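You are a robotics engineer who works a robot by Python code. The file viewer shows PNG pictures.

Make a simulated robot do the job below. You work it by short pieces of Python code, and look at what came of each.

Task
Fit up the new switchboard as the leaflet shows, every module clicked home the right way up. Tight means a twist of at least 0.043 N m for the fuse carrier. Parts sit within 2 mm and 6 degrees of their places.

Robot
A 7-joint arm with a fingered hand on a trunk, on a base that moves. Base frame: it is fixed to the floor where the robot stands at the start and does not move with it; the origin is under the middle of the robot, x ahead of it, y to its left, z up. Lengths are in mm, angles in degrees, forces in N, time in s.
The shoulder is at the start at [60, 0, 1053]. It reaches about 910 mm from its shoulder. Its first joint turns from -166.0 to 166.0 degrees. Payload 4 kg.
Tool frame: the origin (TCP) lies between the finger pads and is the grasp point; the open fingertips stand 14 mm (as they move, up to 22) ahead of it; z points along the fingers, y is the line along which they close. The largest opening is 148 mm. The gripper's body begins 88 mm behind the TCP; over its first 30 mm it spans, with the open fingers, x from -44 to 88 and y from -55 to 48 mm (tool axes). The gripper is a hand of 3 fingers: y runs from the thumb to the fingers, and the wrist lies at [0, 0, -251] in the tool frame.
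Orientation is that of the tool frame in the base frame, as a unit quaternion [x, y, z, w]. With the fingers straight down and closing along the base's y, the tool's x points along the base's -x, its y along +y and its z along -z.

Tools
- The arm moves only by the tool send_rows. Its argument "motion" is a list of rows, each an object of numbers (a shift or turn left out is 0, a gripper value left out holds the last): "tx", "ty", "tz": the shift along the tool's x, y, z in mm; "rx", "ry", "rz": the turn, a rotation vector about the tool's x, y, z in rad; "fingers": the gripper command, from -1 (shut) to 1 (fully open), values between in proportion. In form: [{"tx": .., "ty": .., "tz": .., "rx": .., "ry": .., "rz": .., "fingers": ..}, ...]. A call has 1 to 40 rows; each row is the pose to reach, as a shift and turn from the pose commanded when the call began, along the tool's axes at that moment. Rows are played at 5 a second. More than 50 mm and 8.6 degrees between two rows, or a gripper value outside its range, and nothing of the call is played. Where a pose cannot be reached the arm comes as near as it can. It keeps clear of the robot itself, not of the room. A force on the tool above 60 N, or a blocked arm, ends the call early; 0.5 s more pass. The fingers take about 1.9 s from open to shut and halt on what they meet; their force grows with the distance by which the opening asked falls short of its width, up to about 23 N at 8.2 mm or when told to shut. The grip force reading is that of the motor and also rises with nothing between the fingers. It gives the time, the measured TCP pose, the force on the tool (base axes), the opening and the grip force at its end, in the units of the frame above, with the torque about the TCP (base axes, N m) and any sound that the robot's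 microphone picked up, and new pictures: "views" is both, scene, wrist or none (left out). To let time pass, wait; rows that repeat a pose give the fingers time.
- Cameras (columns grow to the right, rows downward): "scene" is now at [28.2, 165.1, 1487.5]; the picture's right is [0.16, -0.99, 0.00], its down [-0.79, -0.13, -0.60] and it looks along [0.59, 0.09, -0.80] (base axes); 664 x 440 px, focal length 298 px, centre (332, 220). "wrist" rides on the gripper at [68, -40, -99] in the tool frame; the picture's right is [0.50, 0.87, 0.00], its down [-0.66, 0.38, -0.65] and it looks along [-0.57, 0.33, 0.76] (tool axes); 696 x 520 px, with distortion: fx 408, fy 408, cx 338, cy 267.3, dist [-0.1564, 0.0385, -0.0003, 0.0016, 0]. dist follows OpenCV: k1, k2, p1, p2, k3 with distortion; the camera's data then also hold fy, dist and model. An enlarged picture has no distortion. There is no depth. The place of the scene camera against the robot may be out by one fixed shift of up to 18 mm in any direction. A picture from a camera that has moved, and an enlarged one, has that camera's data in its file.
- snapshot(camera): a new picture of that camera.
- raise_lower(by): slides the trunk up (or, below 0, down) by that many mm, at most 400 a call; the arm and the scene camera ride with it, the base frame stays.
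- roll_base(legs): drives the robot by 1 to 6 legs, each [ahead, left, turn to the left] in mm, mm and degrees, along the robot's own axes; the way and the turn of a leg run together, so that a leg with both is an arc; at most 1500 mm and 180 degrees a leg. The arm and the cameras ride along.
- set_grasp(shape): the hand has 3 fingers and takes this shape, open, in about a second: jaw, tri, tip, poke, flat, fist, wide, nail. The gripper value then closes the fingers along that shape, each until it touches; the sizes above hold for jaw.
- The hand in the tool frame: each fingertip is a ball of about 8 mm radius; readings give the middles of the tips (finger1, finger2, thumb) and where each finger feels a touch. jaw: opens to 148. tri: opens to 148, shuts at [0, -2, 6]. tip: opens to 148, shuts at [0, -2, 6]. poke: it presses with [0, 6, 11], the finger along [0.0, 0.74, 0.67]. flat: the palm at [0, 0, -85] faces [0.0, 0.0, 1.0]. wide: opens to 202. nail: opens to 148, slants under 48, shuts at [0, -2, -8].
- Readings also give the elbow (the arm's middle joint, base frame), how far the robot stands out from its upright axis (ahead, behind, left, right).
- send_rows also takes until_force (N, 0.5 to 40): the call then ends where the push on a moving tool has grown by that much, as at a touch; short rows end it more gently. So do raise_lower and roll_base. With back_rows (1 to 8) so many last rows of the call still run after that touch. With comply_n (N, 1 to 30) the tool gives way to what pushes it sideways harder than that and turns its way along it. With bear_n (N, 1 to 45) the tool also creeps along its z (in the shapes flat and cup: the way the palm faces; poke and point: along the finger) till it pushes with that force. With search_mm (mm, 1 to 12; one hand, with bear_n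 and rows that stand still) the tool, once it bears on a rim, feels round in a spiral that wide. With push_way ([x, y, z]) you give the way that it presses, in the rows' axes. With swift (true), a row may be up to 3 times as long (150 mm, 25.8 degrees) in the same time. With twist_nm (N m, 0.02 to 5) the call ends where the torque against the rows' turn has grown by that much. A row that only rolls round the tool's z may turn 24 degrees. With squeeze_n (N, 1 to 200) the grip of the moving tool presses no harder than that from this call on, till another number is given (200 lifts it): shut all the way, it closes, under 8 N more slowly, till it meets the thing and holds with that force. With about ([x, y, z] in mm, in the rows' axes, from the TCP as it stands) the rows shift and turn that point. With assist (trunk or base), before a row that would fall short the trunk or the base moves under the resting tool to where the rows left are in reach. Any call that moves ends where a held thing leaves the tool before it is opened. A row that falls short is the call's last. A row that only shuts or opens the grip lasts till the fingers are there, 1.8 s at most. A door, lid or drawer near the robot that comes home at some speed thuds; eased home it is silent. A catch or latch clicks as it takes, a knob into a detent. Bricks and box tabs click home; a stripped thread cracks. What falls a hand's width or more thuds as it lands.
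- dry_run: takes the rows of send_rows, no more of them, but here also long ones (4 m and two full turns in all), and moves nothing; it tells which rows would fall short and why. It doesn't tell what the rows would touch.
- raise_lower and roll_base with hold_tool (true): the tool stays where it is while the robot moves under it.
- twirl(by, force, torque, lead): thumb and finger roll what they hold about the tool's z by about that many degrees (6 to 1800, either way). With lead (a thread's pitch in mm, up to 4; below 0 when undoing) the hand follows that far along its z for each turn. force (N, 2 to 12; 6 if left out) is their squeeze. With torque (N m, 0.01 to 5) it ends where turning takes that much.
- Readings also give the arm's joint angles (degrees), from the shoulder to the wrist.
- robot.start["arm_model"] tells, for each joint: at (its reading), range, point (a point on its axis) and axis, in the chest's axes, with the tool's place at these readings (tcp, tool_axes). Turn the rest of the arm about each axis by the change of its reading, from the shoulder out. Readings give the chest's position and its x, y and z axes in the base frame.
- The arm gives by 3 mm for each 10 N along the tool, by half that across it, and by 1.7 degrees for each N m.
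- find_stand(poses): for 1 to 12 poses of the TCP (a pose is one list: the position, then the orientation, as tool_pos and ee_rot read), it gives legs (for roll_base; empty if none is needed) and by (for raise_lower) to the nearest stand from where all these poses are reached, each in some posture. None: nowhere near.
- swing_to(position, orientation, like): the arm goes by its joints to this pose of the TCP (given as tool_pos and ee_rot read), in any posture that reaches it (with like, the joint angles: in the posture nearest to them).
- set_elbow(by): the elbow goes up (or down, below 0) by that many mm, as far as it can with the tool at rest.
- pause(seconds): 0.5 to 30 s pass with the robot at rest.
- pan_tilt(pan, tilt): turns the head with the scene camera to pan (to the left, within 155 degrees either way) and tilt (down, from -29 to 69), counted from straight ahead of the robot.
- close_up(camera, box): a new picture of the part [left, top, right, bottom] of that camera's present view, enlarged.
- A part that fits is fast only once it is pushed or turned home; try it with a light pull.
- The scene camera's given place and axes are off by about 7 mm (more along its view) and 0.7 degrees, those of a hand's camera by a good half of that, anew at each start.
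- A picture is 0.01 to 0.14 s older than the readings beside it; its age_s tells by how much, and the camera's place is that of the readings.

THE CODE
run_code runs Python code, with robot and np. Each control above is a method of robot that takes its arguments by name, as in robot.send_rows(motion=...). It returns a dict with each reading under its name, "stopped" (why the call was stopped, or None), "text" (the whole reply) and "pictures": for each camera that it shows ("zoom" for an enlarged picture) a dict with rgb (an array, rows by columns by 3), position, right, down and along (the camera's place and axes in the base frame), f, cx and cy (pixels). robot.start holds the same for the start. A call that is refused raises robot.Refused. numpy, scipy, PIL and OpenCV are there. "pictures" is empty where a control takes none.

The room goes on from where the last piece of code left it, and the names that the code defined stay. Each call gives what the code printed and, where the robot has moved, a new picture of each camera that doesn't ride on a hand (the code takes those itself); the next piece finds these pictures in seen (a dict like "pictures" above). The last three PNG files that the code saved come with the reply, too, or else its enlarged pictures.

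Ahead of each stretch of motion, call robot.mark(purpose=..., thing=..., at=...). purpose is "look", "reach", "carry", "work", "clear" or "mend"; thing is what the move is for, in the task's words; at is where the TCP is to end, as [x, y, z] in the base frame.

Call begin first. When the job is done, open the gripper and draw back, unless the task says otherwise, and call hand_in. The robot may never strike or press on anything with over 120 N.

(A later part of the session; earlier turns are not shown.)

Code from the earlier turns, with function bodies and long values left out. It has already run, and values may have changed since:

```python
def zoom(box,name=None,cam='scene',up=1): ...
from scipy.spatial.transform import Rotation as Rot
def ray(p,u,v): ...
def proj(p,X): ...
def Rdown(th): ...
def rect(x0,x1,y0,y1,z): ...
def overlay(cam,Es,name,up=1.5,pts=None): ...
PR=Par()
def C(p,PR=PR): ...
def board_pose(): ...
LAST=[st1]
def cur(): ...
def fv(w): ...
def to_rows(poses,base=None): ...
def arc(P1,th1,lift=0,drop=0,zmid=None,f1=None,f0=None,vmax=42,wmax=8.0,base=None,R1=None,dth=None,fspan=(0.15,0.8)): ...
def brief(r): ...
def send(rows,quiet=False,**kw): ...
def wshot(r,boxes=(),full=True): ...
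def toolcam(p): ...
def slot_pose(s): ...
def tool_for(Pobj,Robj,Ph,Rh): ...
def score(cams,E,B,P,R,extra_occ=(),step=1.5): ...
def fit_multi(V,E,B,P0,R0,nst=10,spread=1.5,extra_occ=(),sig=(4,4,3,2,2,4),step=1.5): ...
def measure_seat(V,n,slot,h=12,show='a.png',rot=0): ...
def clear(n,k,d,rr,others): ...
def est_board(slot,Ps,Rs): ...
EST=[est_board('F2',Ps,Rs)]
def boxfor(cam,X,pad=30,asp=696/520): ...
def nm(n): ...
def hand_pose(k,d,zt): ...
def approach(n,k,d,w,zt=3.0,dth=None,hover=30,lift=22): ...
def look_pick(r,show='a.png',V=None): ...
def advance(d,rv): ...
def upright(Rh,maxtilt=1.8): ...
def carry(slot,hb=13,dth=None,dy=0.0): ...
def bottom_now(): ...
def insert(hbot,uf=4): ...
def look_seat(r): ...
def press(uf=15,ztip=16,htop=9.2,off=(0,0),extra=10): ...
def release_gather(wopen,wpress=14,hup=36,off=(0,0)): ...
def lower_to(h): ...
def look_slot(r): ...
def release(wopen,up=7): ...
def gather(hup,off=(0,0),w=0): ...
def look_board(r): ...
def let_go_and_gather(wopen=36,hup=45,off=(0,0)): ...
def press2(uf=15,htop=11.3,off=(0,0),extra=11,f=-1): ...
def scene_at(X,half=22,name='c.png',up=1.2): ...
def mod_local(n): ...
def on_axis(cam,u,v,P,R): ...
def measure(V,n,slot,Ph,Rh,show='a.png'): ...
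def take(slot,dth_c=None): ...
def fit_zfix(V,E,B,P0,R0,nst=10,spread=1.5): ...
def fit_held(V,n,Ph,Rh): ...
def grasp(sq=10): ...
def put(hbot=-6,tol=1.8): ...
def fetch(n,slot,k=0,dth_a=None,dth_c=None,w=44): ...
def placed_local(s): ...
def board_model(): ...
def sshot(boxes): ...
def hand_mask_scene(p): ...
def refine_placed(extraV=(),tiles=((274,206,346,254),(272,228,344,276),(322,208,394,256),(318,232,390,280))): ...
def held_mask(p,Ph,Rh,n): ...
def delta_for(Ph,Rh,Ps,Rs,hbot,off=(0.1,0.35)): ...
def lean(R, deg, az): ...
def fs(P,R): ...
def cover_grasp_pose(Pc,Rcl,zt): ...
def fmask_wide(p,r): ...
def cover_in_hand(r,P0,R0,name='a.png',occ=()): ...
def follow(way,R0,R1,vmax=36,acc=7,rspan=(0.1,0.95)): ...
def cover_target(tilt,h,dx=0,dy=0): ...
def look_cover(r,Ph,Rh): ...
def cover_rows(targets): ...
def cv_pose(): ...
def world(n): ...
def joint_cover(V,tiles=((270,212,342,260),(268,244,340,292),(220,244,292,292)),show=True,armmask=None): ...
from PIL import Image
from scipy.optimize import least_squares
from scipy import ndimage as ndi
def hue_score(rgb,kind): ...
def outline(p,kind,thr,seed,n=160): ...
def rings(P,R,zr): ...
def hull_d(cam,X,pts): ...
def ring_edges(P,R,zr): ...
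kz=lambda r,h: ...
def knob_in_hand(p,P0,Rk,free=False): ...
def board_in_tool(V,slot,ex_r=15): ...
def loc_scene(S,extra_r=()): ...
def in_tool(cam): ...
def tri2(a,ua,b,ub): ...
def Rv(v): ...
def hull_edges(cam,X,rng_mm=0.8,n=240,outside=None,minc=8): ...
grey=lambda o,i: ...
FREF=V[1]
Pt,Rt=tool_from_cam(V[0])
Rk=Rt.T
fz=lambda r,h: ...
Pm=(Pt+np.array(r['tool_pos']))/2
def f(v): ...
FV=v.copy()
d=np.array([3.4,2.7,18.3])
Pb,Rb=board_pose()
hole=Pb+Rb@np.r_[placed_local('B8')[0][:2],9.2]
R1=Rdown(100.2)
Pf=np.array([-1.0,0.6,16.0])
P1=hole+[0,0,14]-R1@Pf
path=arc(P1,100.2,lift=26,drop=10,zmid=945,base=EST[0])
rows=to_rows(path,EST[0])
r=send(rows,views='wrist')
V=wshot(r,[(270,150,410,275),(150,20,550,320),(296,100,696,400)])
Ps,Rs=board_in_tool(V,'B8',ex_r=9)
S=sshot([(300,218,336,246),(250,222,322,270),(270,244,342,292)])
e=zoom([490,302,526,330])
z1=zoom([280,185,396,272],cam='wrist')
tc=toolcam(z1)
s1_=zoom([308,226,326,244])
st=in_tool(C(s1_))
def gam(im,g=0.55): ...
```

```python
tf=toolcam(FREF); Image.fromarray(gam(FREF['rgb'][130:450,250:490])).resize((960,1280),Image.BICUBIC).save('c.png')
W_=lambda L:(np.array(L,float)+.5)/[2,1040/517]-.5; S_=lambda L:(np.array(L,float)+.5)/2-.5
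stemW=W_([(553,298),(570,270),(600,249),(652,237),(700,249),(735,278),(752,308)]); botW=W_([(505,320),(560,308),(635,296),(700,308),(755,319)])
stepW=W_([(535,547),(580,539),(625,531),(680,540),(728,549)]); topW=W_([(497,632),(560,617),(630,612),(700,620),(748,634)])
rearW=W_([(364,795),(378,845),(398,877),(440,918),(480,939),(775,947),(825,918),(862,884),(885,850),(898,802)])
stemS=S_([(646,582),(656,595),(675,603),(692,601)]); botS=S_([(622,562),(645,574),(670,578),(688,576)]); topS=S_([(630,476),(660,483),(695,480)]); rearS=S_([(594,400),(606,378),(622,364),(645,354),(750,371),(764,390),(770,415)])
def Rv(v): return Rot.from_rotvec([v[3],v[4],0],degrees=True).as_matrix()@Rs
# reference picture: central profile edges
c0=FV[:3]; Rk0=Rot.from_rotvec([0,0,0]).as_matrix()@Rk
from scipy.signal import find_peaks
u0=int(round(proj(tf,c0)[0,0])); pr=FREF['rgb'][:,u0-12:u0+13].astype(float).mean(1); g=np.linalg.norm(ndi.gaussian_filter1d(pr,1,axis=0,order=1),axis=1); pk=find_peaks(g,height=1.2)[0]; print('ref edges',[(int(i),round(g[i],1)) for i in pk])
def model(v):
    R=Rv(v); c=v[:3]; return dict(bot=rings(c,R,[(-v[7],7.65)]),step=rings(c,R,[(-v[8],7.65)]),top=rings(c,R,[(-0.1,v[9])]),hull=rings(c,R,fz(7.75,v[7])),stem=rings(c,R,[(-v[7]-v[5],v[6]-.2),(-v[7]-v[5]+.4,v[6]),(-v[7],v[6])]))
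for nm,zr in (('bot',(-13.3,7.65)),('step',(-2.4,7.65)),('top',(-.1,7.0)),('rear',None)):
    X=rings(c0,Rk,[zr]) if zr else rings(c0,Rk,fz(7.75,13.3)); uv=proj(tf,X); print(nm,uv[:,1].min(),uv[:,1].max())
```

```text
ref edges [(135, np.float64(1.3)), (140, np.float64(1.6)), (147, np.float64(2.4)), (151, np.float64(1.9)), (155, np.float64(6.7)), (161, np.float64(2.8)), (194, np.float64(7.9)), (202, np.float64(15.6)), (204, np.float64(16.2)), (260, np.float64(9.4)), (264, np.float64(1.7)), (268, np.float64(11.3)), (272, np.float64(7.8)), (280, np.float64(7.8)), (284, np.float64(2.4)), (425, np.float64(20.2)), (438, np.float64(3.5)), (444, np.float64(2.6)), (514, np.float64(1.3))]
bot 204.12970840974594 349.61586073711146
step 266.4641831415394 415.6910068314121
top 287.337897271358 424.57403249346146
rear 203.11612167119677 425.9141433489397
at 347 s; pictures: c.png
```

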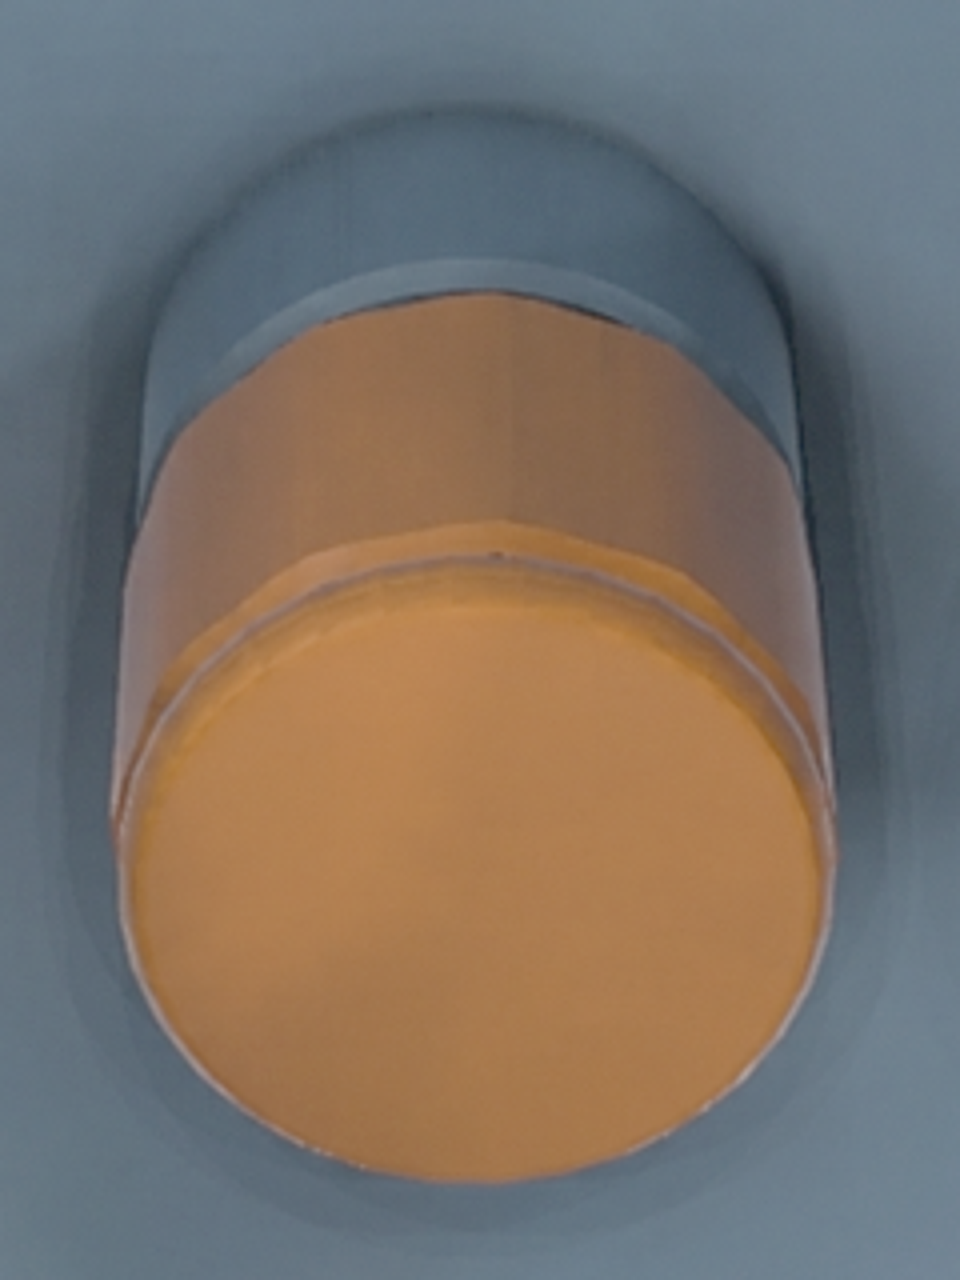

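```python
F_=lambda L:(np.array(L,float)+.5)/4-.5+[250,130]
botF=F_([(320,325),(400,303),(490,291),(570,307),(650,333)]); stepF=F_([(305,557),(400,534),(500,520),(590,540),(680,567)]); topF=F_([(300,640),(380,615),(470,603),(560,612),(650,645)])
rearF=F_([(122,920),(160,1020),(250,1115),(360,1168),(480,1183),(600,1163),(710,1107),(795,1010),(830,910)])
def shp(c,R,s): # s: h, hstep, rtop, rrear
    return dict(bot=rings(c,R,[(-s[0],7.65)]),step=rings(c,R,[(-s[1],7.65)]),top=rings(c,R,[(0,s[2])]),rear=rings(c,R,[(-.5,s[3]),(-1.5,s[3]+.1)]))
def resF(cam,M,**pts): return np.concatenate([hull_d(cam,M[k],p) for k,p in pts.items()])
def f(v):
    R=Rv(v); M=shp(v[:3],R,v[7:11]); stem=rings(v[:3],R,[(-v[7]-v[5],v[6]-.2),(-v[7]-v[5]+.4,v[6]),(-v[7],v[6])])
    return np.r_[resF(tc,M,bot=botW,step=stepW,top=topW,rear=rearW),hull_d(tc,stem,stemW),resF(st,M,bot=botS,top=topS,rear=rearS)*.6,hull_d(st,stem,stemS)*.6,
                 resF(tf,shp(v[11:14],Rk,v[7:11]),bot=botF,step=stepF,top=topF,rear=rearF),(v[11:14]-c0)*.1,(v[5]-7.5)*.03]
o=least_squares(f,np.r_[-1,.5,3,0,0,7.5,3,13.3,2.4,7.1,7.5,c0],loss='soft_l1',f_scale=.1); v=o.x; print(v,np.median(abs(o.fun)))
J=o.jac; print('sd',np.sqrt(np.diag(np.linalg.inv(J.T@J)))*0.1)
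R=Rv(v); tip=v[:3]+R@[0,0,-v[7]-v[5]]; hol=Ps+Rs@[0,0,9.2]; print('top',v[:3],'tip',tip,'hole',hol,'axis',R[:,2],'board n',Rs[:,2]); CV=v.copy()
M=shp(v[:3],R,v[7:11]); Es=[np.stack([x,np.roll(x,-1,0)],1) for x in (M['bot'],M['step'],M['top'],rings(v[:3],R,[(-v[7]-v[5],v[6])]))]+[rect(-3.96,3.96,-3.96,3.96,9.2)@Rs.T+Ps]
q=dict(tc); q['rgb']=gam(tc['rgb']); overlay(q,Es,'a.png',up=2); q=dict(st); q['rgb']=gam(st['rgb']); overlay(q,Es,'b.png',up=4); Image.open('b.png').crop((1000,600,1800,1400)).save('b.png')
```

```text
[-2.37  0.96  3.41  2.43  6.56  8.6   3.18 13.15  2.93  7.48  7.69  3.78  2.46 21.09] 0.03664130686528807
sd [0.26 0.16 0.37 0.3  0.43 0.24 0.09 0.16 0.14 0.1  0.06 0.27 0.17 0.49]
top [-2.37  0.96  3.41] tip [ 0.02  0.07 25.01] hole [-0.41 -2.27 30.56] axis [-0.11  0.04 -0.99] board n [ 0. -0. -1.]
at 347 s; pictures: a.png, b.png
```

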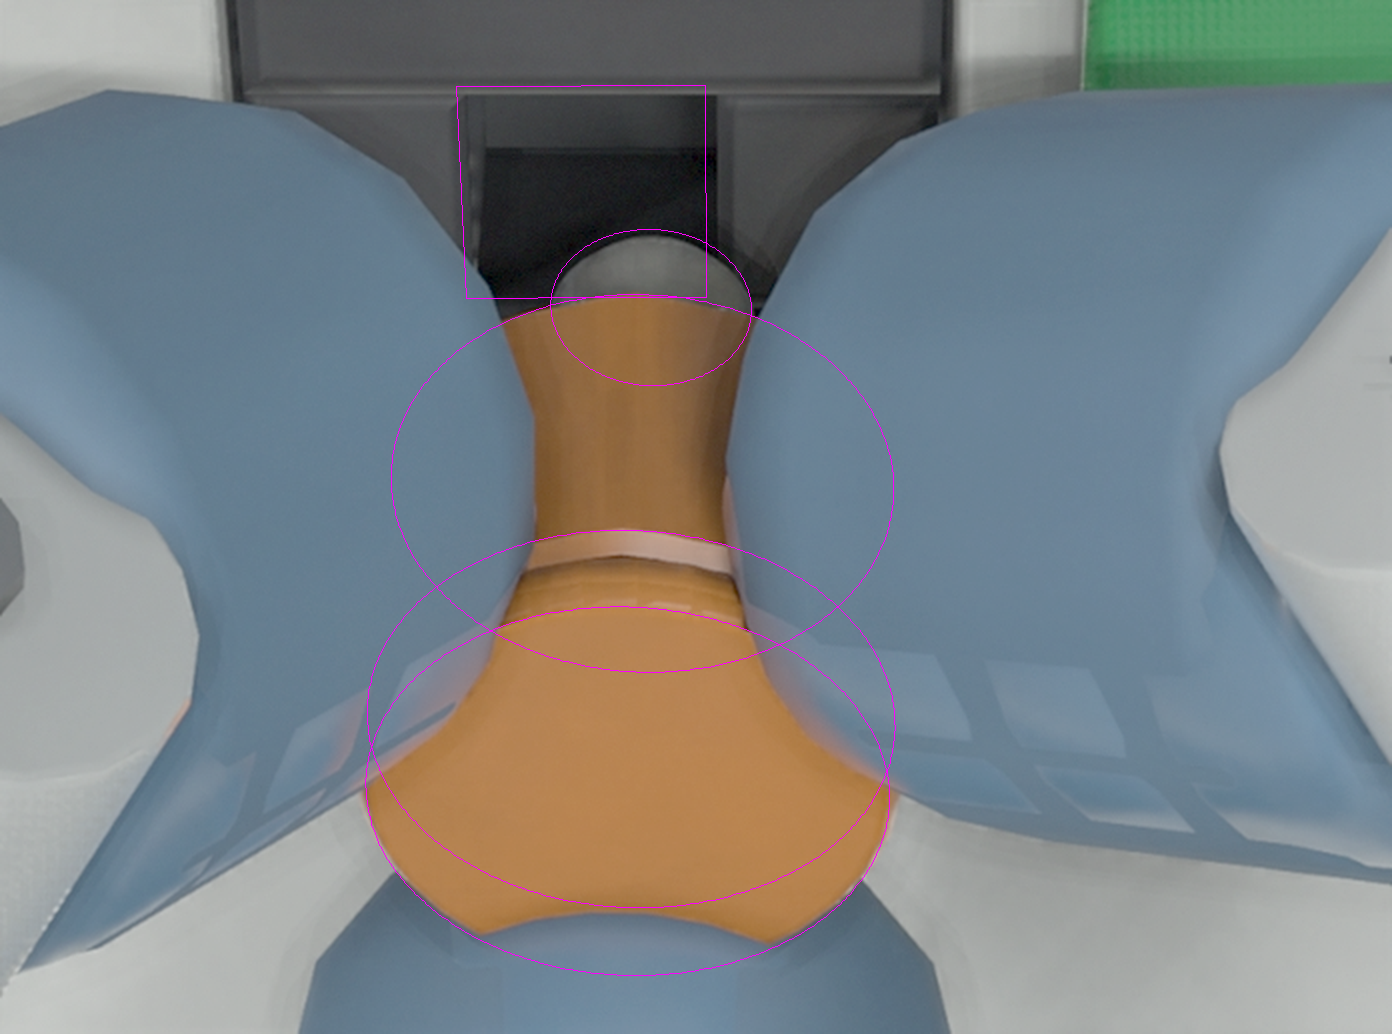

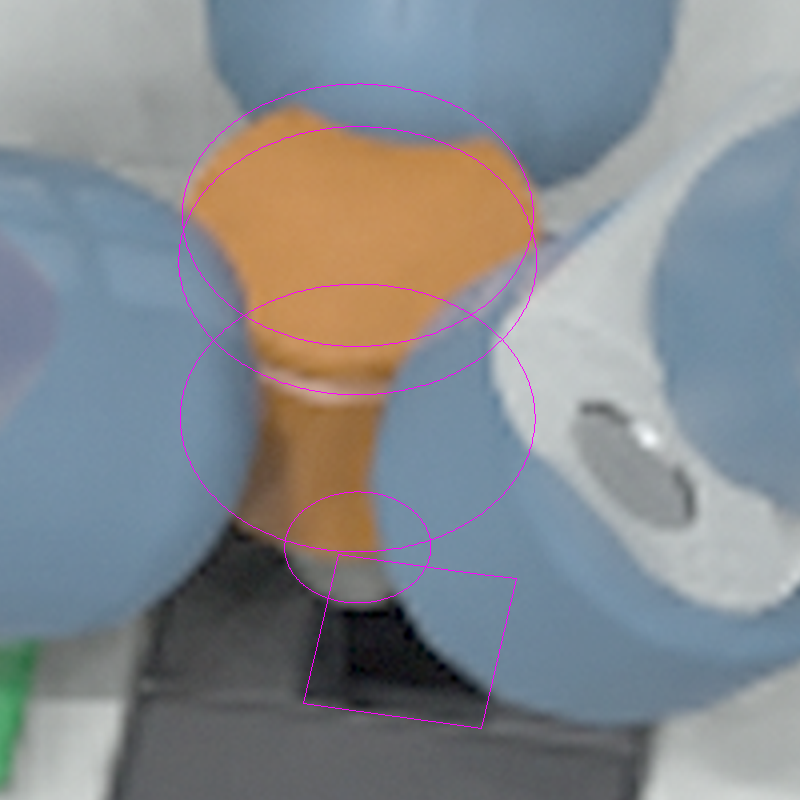

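```python
def on_board(cam,uv,z):
    o,d=ray(cam,*uv); o=Rs.T@(o-Ps); d=Rs.T@d; return o+d*(z-o[2])/d[2]
a,b=[on_board(tc,u,9.2) for u in W_([(467,96),(717,96)])]; print(a,b)
hoff=np.array([(a[0]+b[0])/2,(a[1]+b[1])/2+3.96,0]); print('hole offset',hoff)
hol=Ps+Rs@(hoff+[0,0,9.2]); n=Rs[:,2]; Rc=Rv(CV); ax=Rc[:,2]
rv=np.cross(ax,n); rv*=np.arcsin(np.linalg.norm(rv))/np.linalg.norm(rv); print(np.degrees(rv))
rows=[]
for a_,h in ((0.25,None),(0.65,None),(0.92,None),(1,2.5),(1,0.8),(1,-1),(1,-3),(1,-5),(1,-7)):
    tp=hol+n*h if h is not None else tip+(hol+n*3-tip)*a_
    Rd=Rot.from_rotvec(rv*a_).as_matrix(); t=tp-Rd@tip
    rows.append({k:round(float(x),5) for k,x in zip(('tx','ty','tz','rx','ry','rz'),np.r_[t,rv*a_])})
print(robot.dry_run(motion=rows)['text'])
P,R=EST[0]; robot.mark(purpose='carry',thing='fuse carrier',at=[float(x) for x in P+R@t])
r=send(rows[:4],views='wrist'); ROWS=rows
advance([rows[3][k] for k in('tx','ty','tz')],rv)
V=wshot(r,[(270,150,410,275),(150,20,550,320),(296,100,696,400)]); Ps,Rs=board_in_tool(V,'B8',ex_r=9)
z1=zoom([280,185,396,272],cam='wrist'); z1.update(kind='W',shot=V[0]['shot'],r=V[0]['r']); tc=toolcam(z1)
a,b=[on_board(tc,proj(tc,Ps+Rs@[x,-3.96,9.2])[0],9.2) for x in(-3.96,3.96)]
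M=shp(CV[:3],Rc,CV[7:11]); Es=[np.stack([x,np.roll(x,-1,0)],1) for x in (M['bot'],M['step'],M['top'],rings(CV[:3],Rc,[(-CV[7]-CV[5],CV[6])]))]+[rect(-3.96,3.96,-3.96,3.96,9.2)@Rs.T+Ps]
q=dict(tc); q['rgb']=gam(tc['rgb']); overlay(q,Es,'a.png',up=2)
print('tip rel hole',Rs.T@(tip-Ps)-[0,0,9.2],'axis',Rs.T@ax)
S=sshot([(300,218,336,246),(250,222,322,270),(270,244,342,292)]); loc_scene(S); st=in_tool(C(S[0])); q=dict(st); q['rgb']=gam(st['rgb']); overlay(q,Es,'b.png',up=3); Image.open('b.png').crop((600,500,1400,1300)).save('b.png')
```

```text
[ 3.64 -3.64  9.2 ] [-4.33 -3.6   9.2 ]
hole offset [-0.34  0.34  0.  ]
[-2.43 -6.56 -0.  ]
every row is in reach
fingertips at the last pose, as now bent (base frame): [[489.0, 427.0, 892.0], [511.0, 432.0, 895.0], [502.0, 411.0, 892.0]]
t: 348.1 | tool_pos: [499.0, 423.5, 907.4] | ee_rot: [-0.088, 0.994, 0.026, 0.055] | contact_force: [-0.6, -0.2, 0.4] | moment: [0.03, -0.01, 0.0] | grip_width: 12.3 | finger_force: 10.0 | fingertips: [[9.6, 4.9, 5.7], [-12.0, 7.0, 4.9], [0.4, -11.7, 5.3]] | touch: [[6.6, 3.8, 5.5], [-7.8, 3.7, 5.9], [-1.0, -6.8, 5.6]] | joint angles: [-16.5, 41.2, 28.1, 99.3, -34.9, 43.5, 3.8] | joints allow a turn about the tool's z of: [240.0, -200.0]
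slot in tool [ 2.17 -1.07 37.26] (1176, 0.114, 0.71, 3) tilt [-0.11  0.04 -0.99]
tip rel hole [-0.11  1.03  3.24] axis [0. 0. 1.]
scene [ 1.97  1.22  4.16 -0.09  0.29  0.04] 0.104
at 348 s; pictures: scene, a.png, b.png
```

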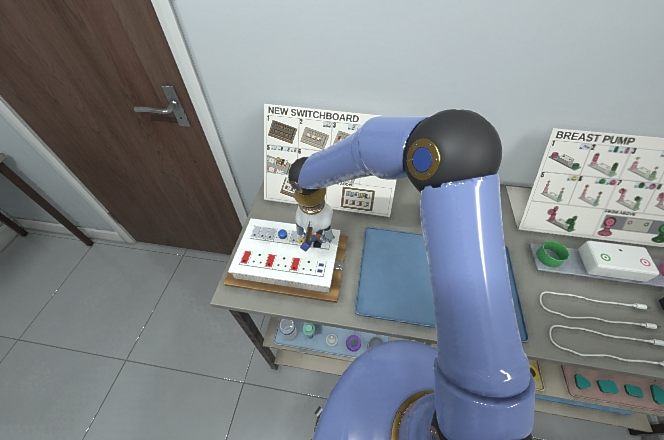

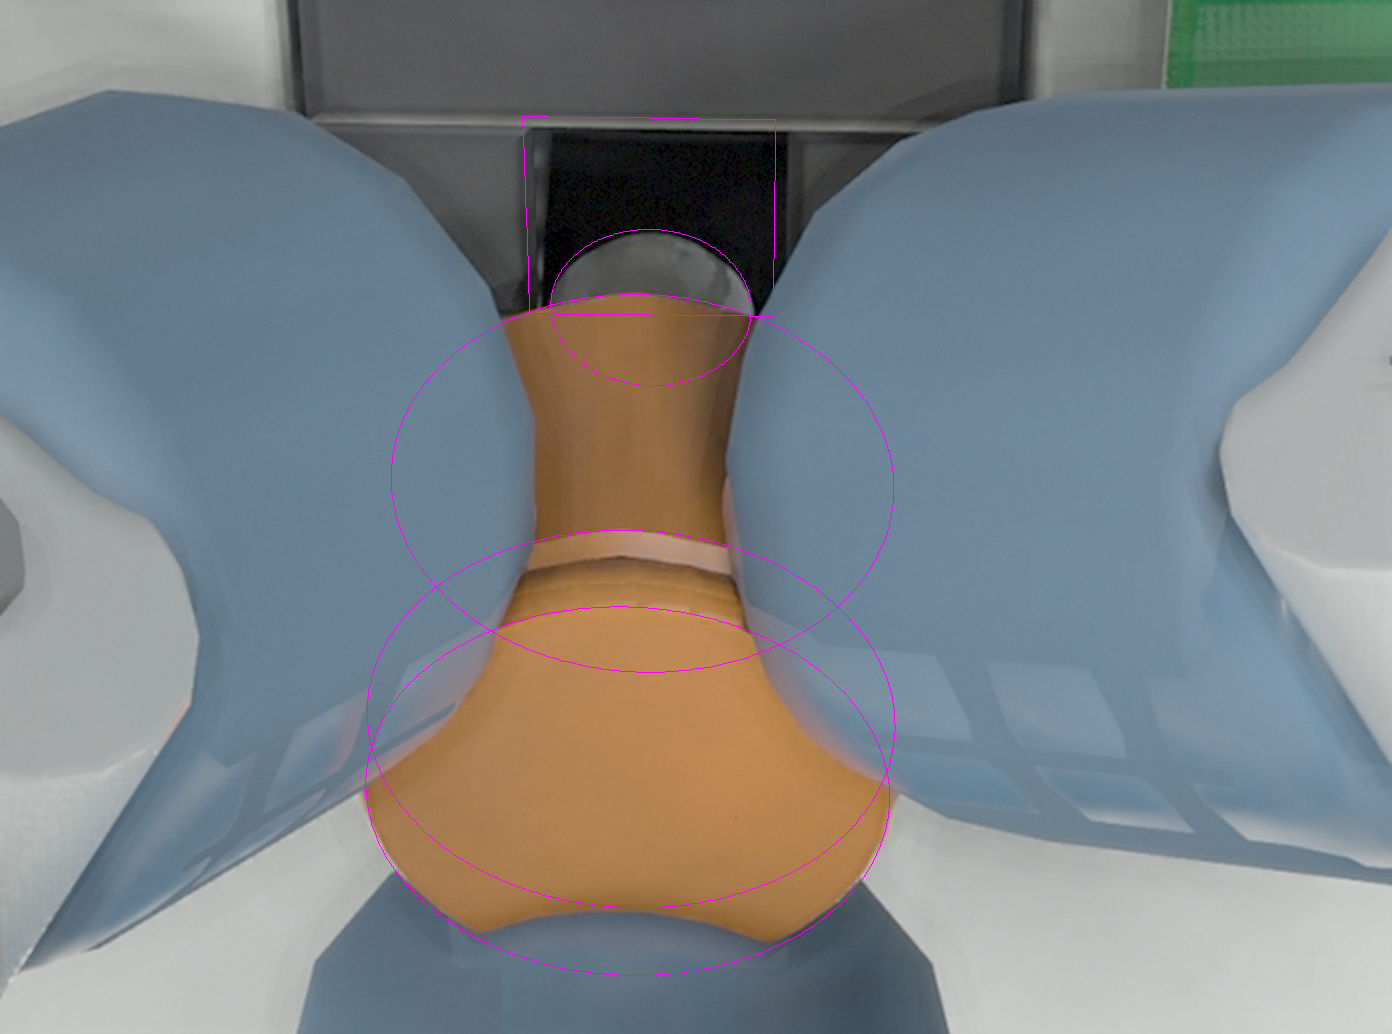

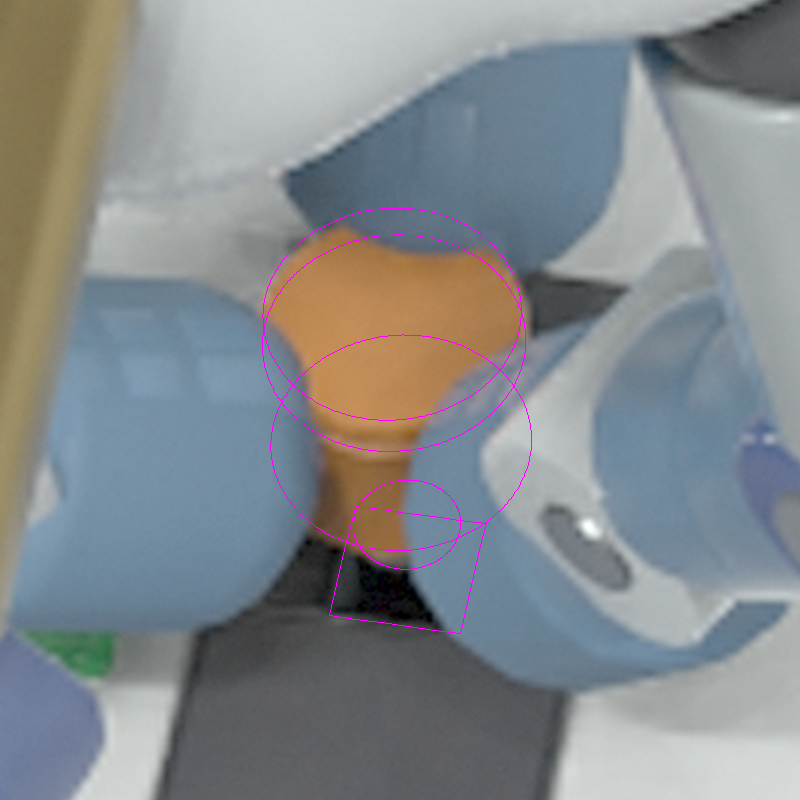

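```python
n=Rs[:,2]; lat=Rs@np.array([-0.22,-0.5,0]); rows=[]
for z in (0.8,2.2,3.6,5,6.4,7.8,9.1,10.3):
    t=lat-n*z; rows.append(dict(tx=round(t[0],3),ty=round(t[1],3),tz=round(t[2],3)))
r=send(rows,until_force=3,views='wrist')
def look_fuse(r,scene=True):
    global V,Ps,Rs,tc,st,S,z1
    EST[0]=cur(); V=wshot(r,[(270,150,410,275),(150,20,550,320),(296,100,696,400)]); Ps,Rs=board_in_tool(V,'B8',ex_r=9)
    z1=zoom([280,185,396,272],cam='wrist'); z1.update(kind='W',shot=V[0]['shot'],r=V[0]['r']); tc=toolcam(z1)
    Rc=Rv0; M=shp(CV[:3],Rc,CV[7:11]); Es=[np.stack([x,np.roll(x,-1,0)],1) for x in (M['bot'],M['step'],M['top'])]+[rect(-3.96,3.96,-3.96,3.96,9.2)@Rs.T+Ps]
    q=dict(tc); q['rgb']=gam(tc['rgb']); overlay(q,Es,'a.png',up=1.6)
    print('tip rel hole',Rs.T@(tip-Ps)-[0,0,9.2]-hoff,'axis',Rs.T@ax)
    S=sshot([(300,222,336,250),(250,222,322,270),(270,244,342,292)]); loc_scene(S); st=in_tool(C(S[0])); q=dict(st); q['rgb']=gam(st['rgb']); overlay(q,Es,'b.png',up=3); Image.open('b.png').crop((600,400,1400,1200)).save('b.png')
Rv0=Rc.copy(); look_fuse(r)
```

```text
t: 350.4 | tool_pos: [498.9, 423.4, 897.0] | ee_rot: [-0.089, 0.994, 0.027, 0.055] | contact_force: [0.4, 1.1, 0.2] | moment: [0.02, -0.02, -0.01] | grip_width: 12.3 | finger_force: 10.6 | fingertips: [[9.6, 4.9, 5.7], [-12.0, 7.0, 4.9], [0.4, -11.7, 5.3]] | touch: [[6.0, 4.0, 4.9], [-8.0, 3.0, 6.2], [-0.6, -7.2, 4.7]] | joint angles: [-17.0, 42.1, 27.4, 99.5, -35.5, 42.4, 4.4] | joints allow a turn about the tool's z of: [240.0, -200.0] | stopped in row 8: the force on the tool changed by as much as was asked; the commanded pose now lies on the row's line, as far along as the tool got
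slot in tool [ 0.61 -0.49 28.2 ] (934, 0.116, 0.7, 6) tilt [-0.11  0.04 -0.99]
tip rel hole [ 0.09  0.07 -5.95] axis [-0. -0.  1.]
scene [ 1.66  1.52  4.1  -0.1   0.26  0.03] 0.108
at 350 s; pictures: scene, a.png, b.png
```

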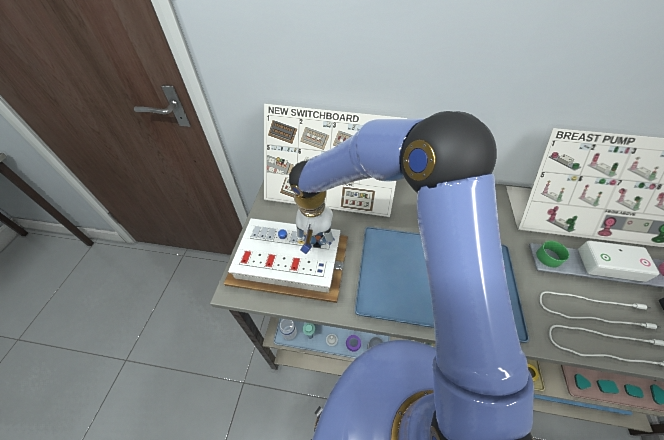

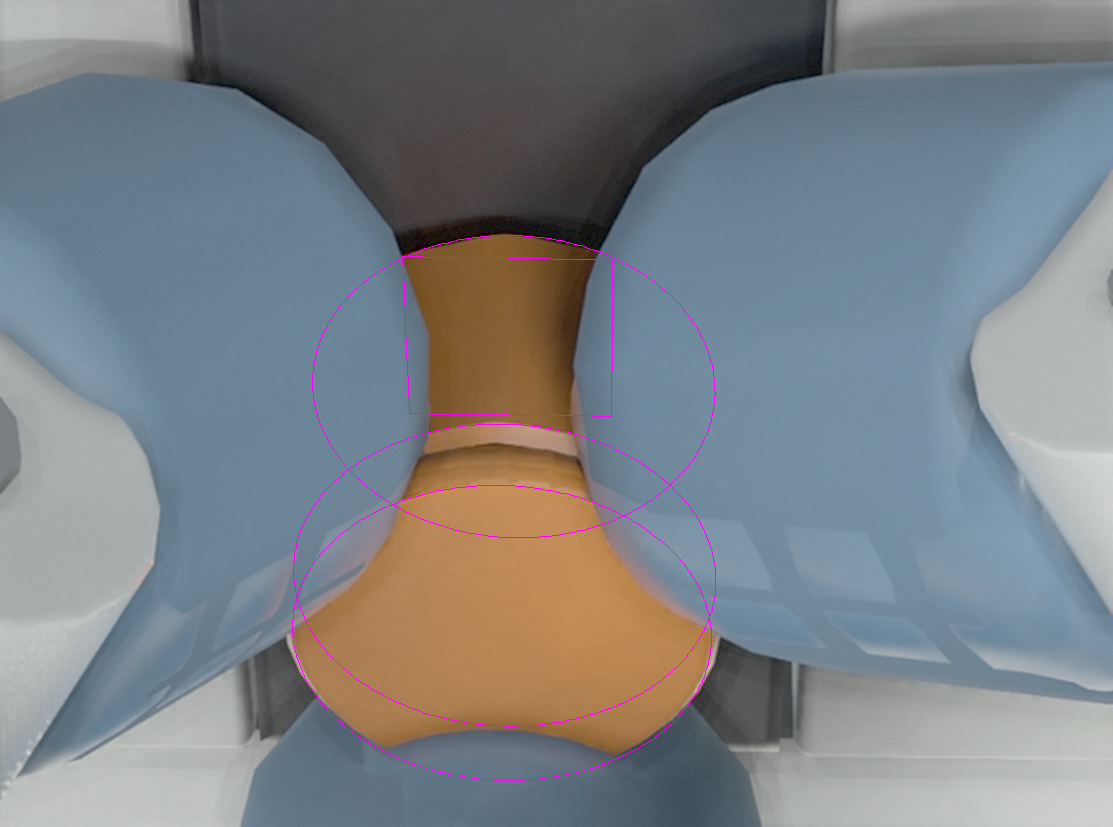

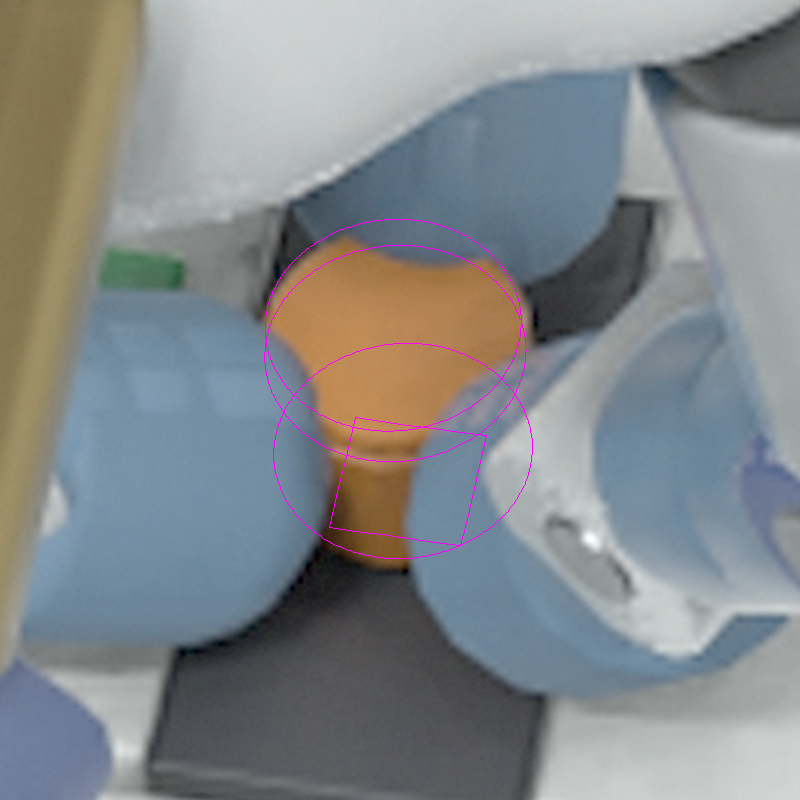

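```python
n=Rs[:,2]; hol=Ps+Rs@(hoff+[0,0,9.2])
rv=np.cross([0,0,-1.],n); rv*=np.arcsin(np.linalg.norm(rv))/np.linalg.norm(rv); Rd=Rot.from_rotvec(rv).as_matrix()
t=hol-Rd@np.array([-0.8,0.1,19.6]); print(t,np.degrees(rv))
rows=[dict(fingers=fv(21))]+[dict({k:round(float(x),5) for k,x in zip(('tx','ty','tz','rx','ry','rz'),np.r_[t*a_,rv*a_])},fingers=fv(21)) for a_ in (0.35,0.8,1)]
P,R=EST[0]; robot.mark(purpose='work',thing='fuse carrier',at=[float(x) for x in P+R@t])
r=send(rows,views='wrist'); advance(t,rv)
def fit_cap(r,free_tilt=True,h0=2.6,show=True):
    """cap pose against the board, from the hand camera and the scene camera"""
    global V,Ps,Rs,tc,st,S,z1
    V=wshot(r,[(270,150,410,275),(150,20,550,320),(296,100,696,400)]); Ps,Rs=board_in_tool(V,'B8',ex_r=9)
    z1=zoom([280,175,396,272],cam='wrist'); z1.update(kind='W',shot=V[0]['shot'],r=V[0]['r']); tc=toolcam(z1)
    S=sshot([(300,222,336,250),(250,222,322,270),(270,244,342,292)]); loc_scene(S); st=in_tool(C(S[0]))
    base=Ps+Rs@(hoff+[0,0,9.2]); print('hole in tool',base)
    prof=[(0,7.7),(10.2,7.7),(12.65,7.65),(13.15,7.4)]
    def X(v): return rings(base+Rs@v[:3],Rs@Rot.from_rotvec([v[3],v[4],0],degrees=True).as_matrix(),prof)
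    v=np.array([0,0,h0,0,0.]); P0=v.copy(); og=lambda o,i:((i[:,0]-i[:,2])>10)&((o[:,0]-o[:,2])<8)&((o[:,2]-o[:,0])<14)
    for rng in (1.6,1.0,0.6,0.45):
        a=hull_edges(tc,X(v),rng,outside=og,minc=4); b=hull_edges(st,X(v),rng,outside=og,minc=4)
        o=least_squares(lambda v:np.r_[hull_d(tc,X(v),a),hull_d(st,X(v),b)*.6,(v-P0)*[.3,.3,.02,.1,.1]*(1 if free_tilt else np.array([30,30,1,30,30]))],v,loss='soft_l1',f_scale=.1); v=o.x
    print('cap x,y,gap,tilt',v,len(a),len(b),np.median(abs(o.fun)).round(3))
    Es=X(v).reshape(-1,72,3)[[0,3]]; Es=[np.stack([x,np.roll(x,-1,0)],1) for x in Es]
    q=dict(tc); q['rgb']=gam(tc['rgb']); overlay(q,Es,'a.png',up=1.6,pts=a)
    q=dict(st); q['rgb']=gam(st['rgb']); overlay(q,Es,'b.png',up=3,pts=b); Image.open('b.png').crop((600,400,1400,1200)).save('b.png')
    return v
cv0=fit_cap(r)
```

```text
[-1.92  1.06 -0.46] [2.34 6.41 0.  ]
t: 352.5 | tool_pos: [500.6, 424.3, 899.5] | ee_rot: [-0.087, 0.996, 0.0, 0.002] | contact_force: [-0.9, 0.6, -0.4] | moment: [-0.02, -0.02, 0.01] | grip_width: 22.2 | finger_force: 0.1 | fingertips: [[16.2, 9.2, 5.4], [-16.3, 8.6, 5.9], [-0.4, -18.5, 5.8]] | joint angles: [-12.6, 45.7, 31.5, 93.7, -29.9, 49.0, -3.2] | joints allow a turn about the tool's z of: [240.0, -190.0]
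slot in tool [-0.84 -0.33 29.81] (981, 0.113, 0.7, 6) tilt [-0.  0. -1.]
scene [ 1.64  1.36  4.02 -0.09  0.26  0.04] 0.11
hole in tool [-0.98  0.14 20.61]
cap x,y,gap,tilt [-0.03 -0.68  3.67  1.73  0.88] 213 185 0.092
at 352 s; pictures: scene, a.png, b.png
```

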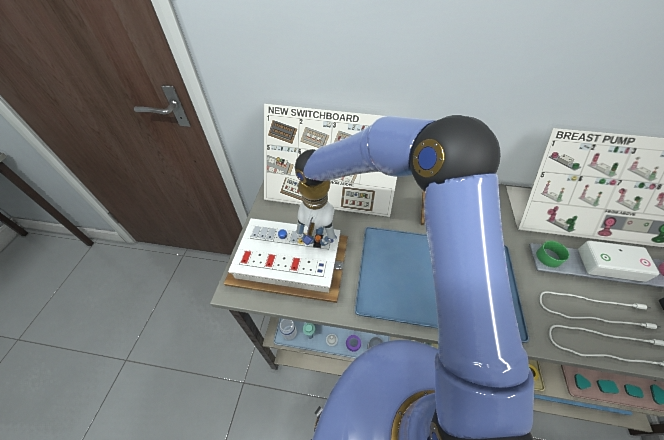

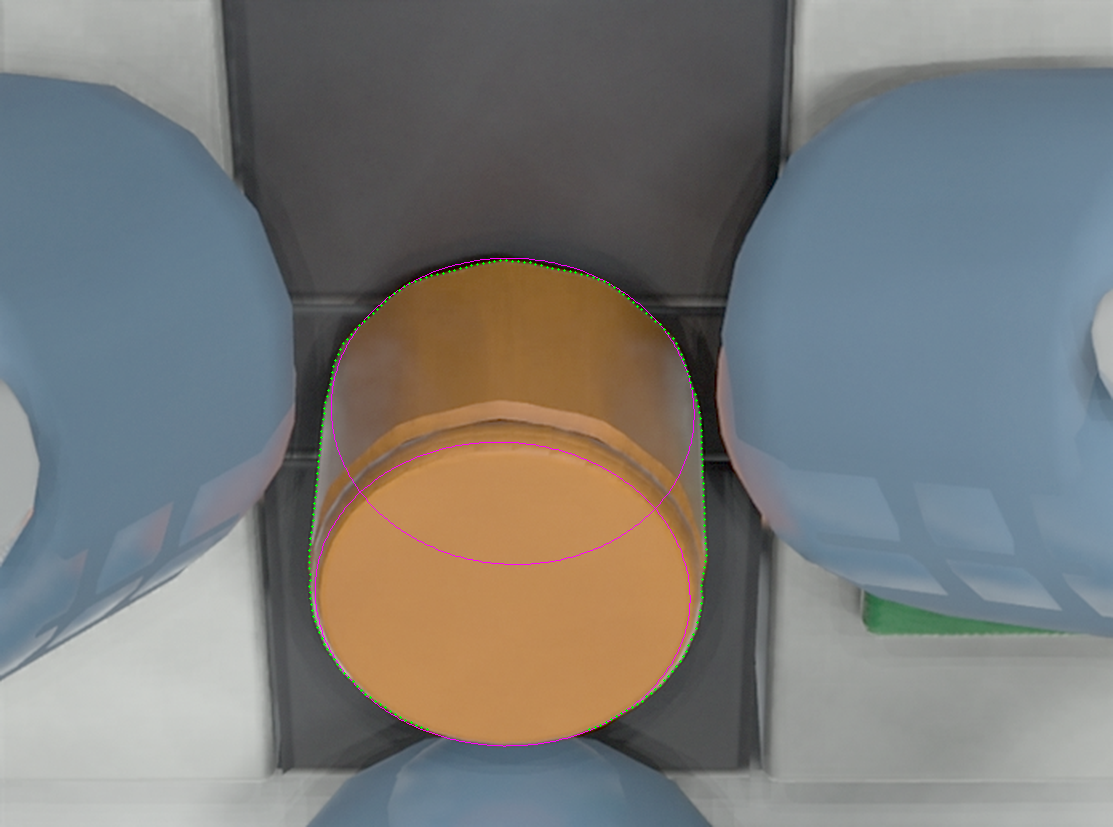

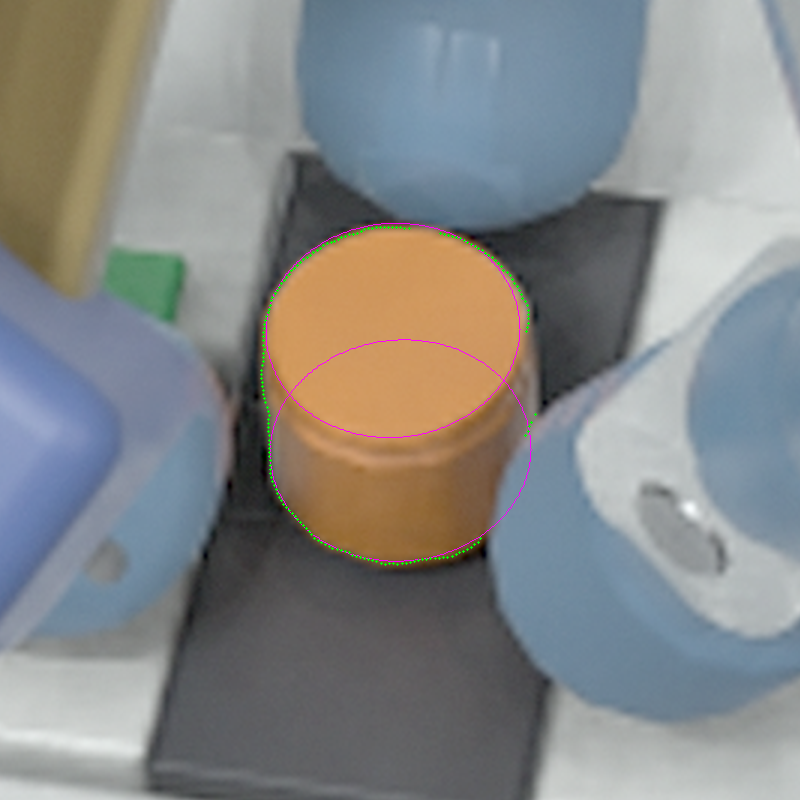

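```python
robot.mark(purpose='work',thing='fuse carrier',at=[float(x) for x in EST[0][0]-[0,0,2]])
r=robot.twirl(by=360,force=8,torque=0.058,lead=1.5); LAST[0]=r; brief(r)
r2=robot.snapshot(camera='wrist'); r['pictures']=r2['pictures']
Image.fromarray(r2['pictures']['wrist']['rgb']).resize((1044,780),Image.LANCZOS).save('c.png')
EST[0]=cur(); cv1=fit_cap(r,h0=1.8)
```

```text
t: 372.2 | tool_pos: [501.2, 423.9, 898.8] | ee_rot: [0.996, 0.085, 0.002, -0.002] | contact_force: [-0.1, 0.8, 0.2] | mean force: [-0.03, -0.27, -0.28] | moment: [-0.01, -0.02, -0.04] | grip_width: 19.6 | finger_force: 0.1 | fingertips: [[16.6, 8.7, 6.1], [-14.2, 9.4, 5.7], [-0.4, -18.5, 5.8]] | joint angles: [-51.3, 43.9, -23.6, 93.8, 22.3, 46.6, 139.0] | fingers rolled: 360.0 | strokes: 3
slot in tool [ 0.07  0.74 27.98] (793, 0.17, 0.52, 0) tilt [ 0. -0. -1.]
scene [ 1.49  1.25  3.92 -0.08  0.24  0.04] 0.112
hole in tool [ 0.22  0.25 18.78]
cap x,y,gap,tilt [-0.59 -0.5   1.41 -1.19  1.41] 206 46 0.068
at 372 s; pictures: scene, c.png, a.png, b.png
```

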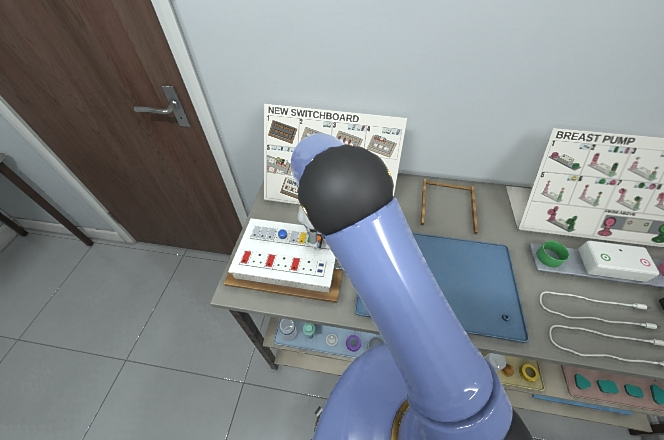

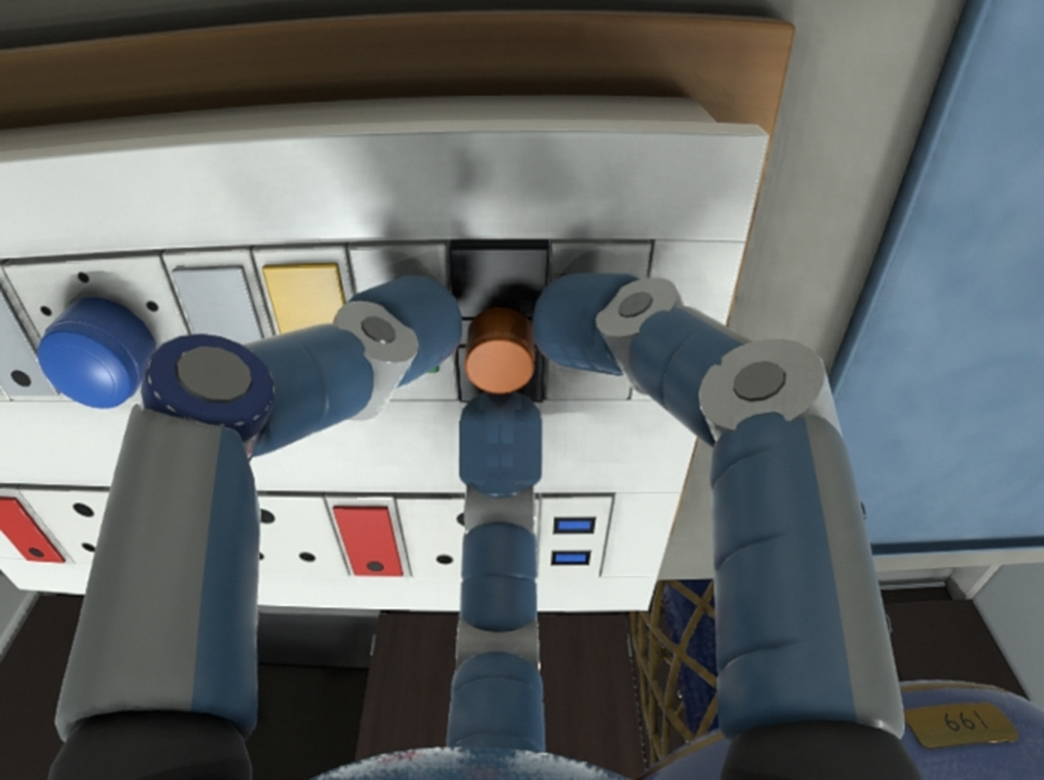

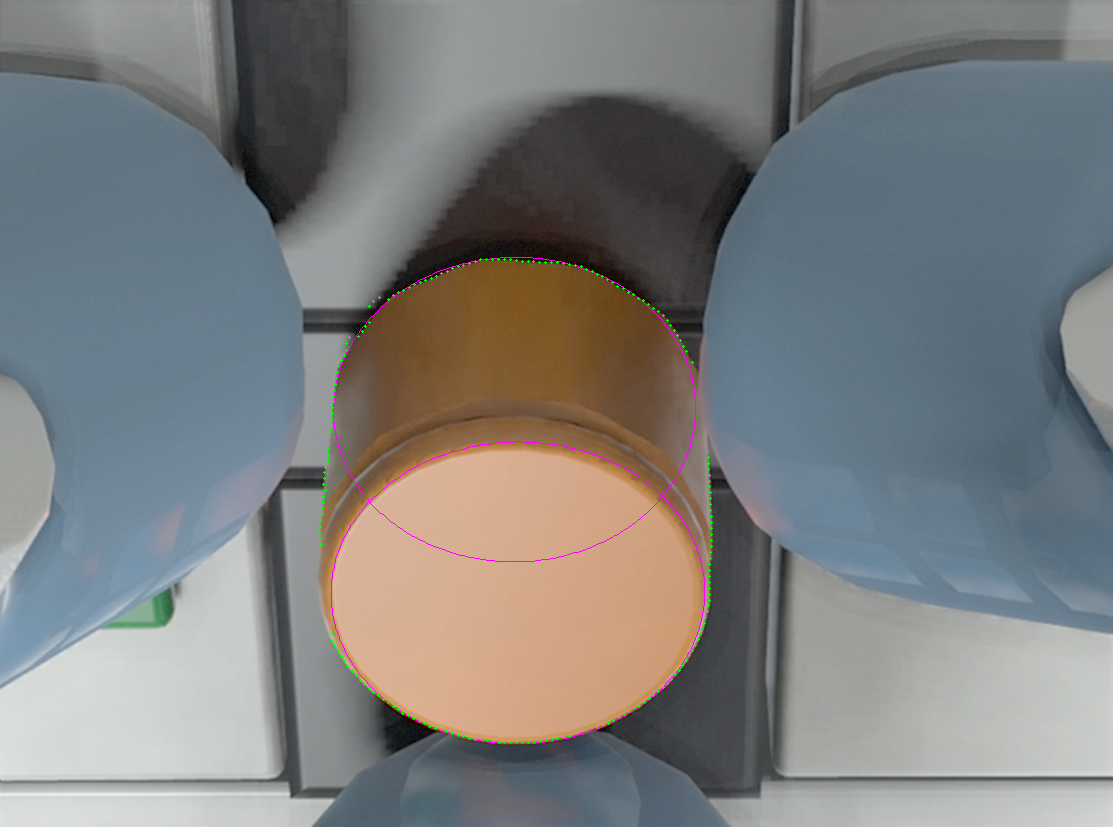

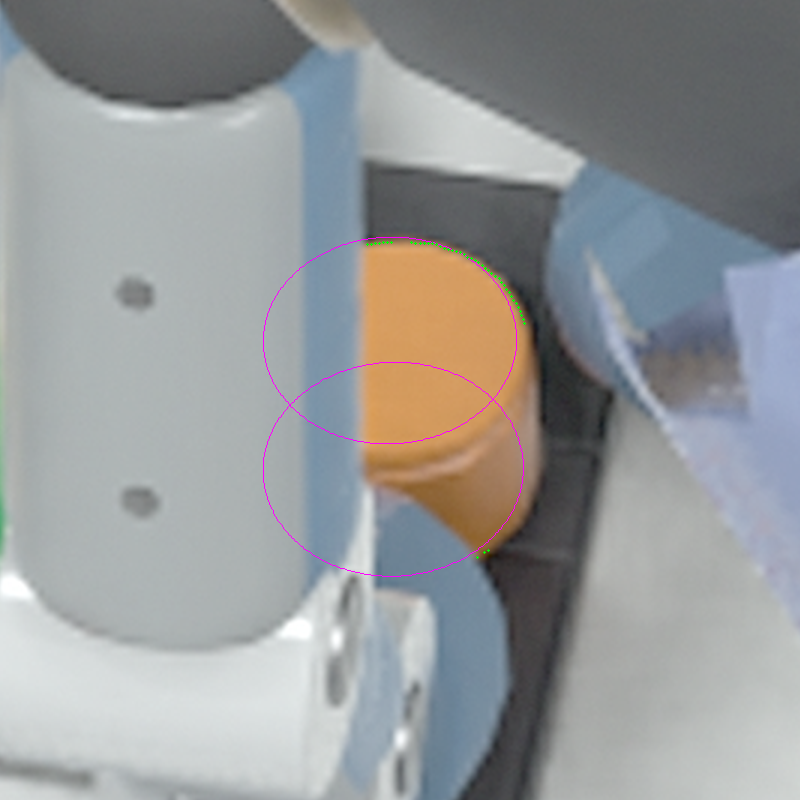

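```python
robot.mark(purpose='work',thing='fuse carrier',at=[float(x) for x in EST[0][0]-[0,0,1]])
r=robot.twirl(by=720,force=8,torque=0.058,lead=0.7); LAST[0]=r; brief(r)
r2=robot.snapshot(camera='wrist'); r['pictures']=r2['pictures']
Image.fromarray(r2['pictures']['wrist']['rgb']).resize((1044,780),Image.LANCZOS).save('c.png')
EST[0]=cur(); cv2_=fit_cap(r,h0=0.3)
```

```text
t: 397.4 | tool_pos: [500.3, 423.1, 897.2] | ee_rot: [1.0, 0.011, 0.002, -0.002] | contact_force: [0.0, 0.2, -0.5] | mean force: [0.3, -0.22, 0.06] | moment: [0.02, 0.01, 0.01] | grip_width: 18.0 | finger_force: 0.1 | fingertips: [[15.2, 8.7, 5.9], [-15.5, 10.0, 6.4], [-0.4, -18.5, 5.8]] | joint angles: [-53.5, 44.8, -26.8, 93.8, 25.5, 47.3, 145.0] | fingers rolled: 248.0 | strokes: 3 | stopped: the twist at the wrist rose to the torque asked for
slot in tool [-0.77  0.54 27.79] (873, 0.124, 0.64, 3) tilt [ 0.   -0.01 -1.  ]
scene [ 1.83  1.19  3.91 -0.08  0.27  0.04] 0.113
hole in tool [-0.68  0.01 18.59]
cap x,y,gap,tilt [ 0.48  1.42  4.89 -9.47  1.6 ] 214 9 0.063
at 397 s; pictures: scene, c.png, a.png, b.png
```

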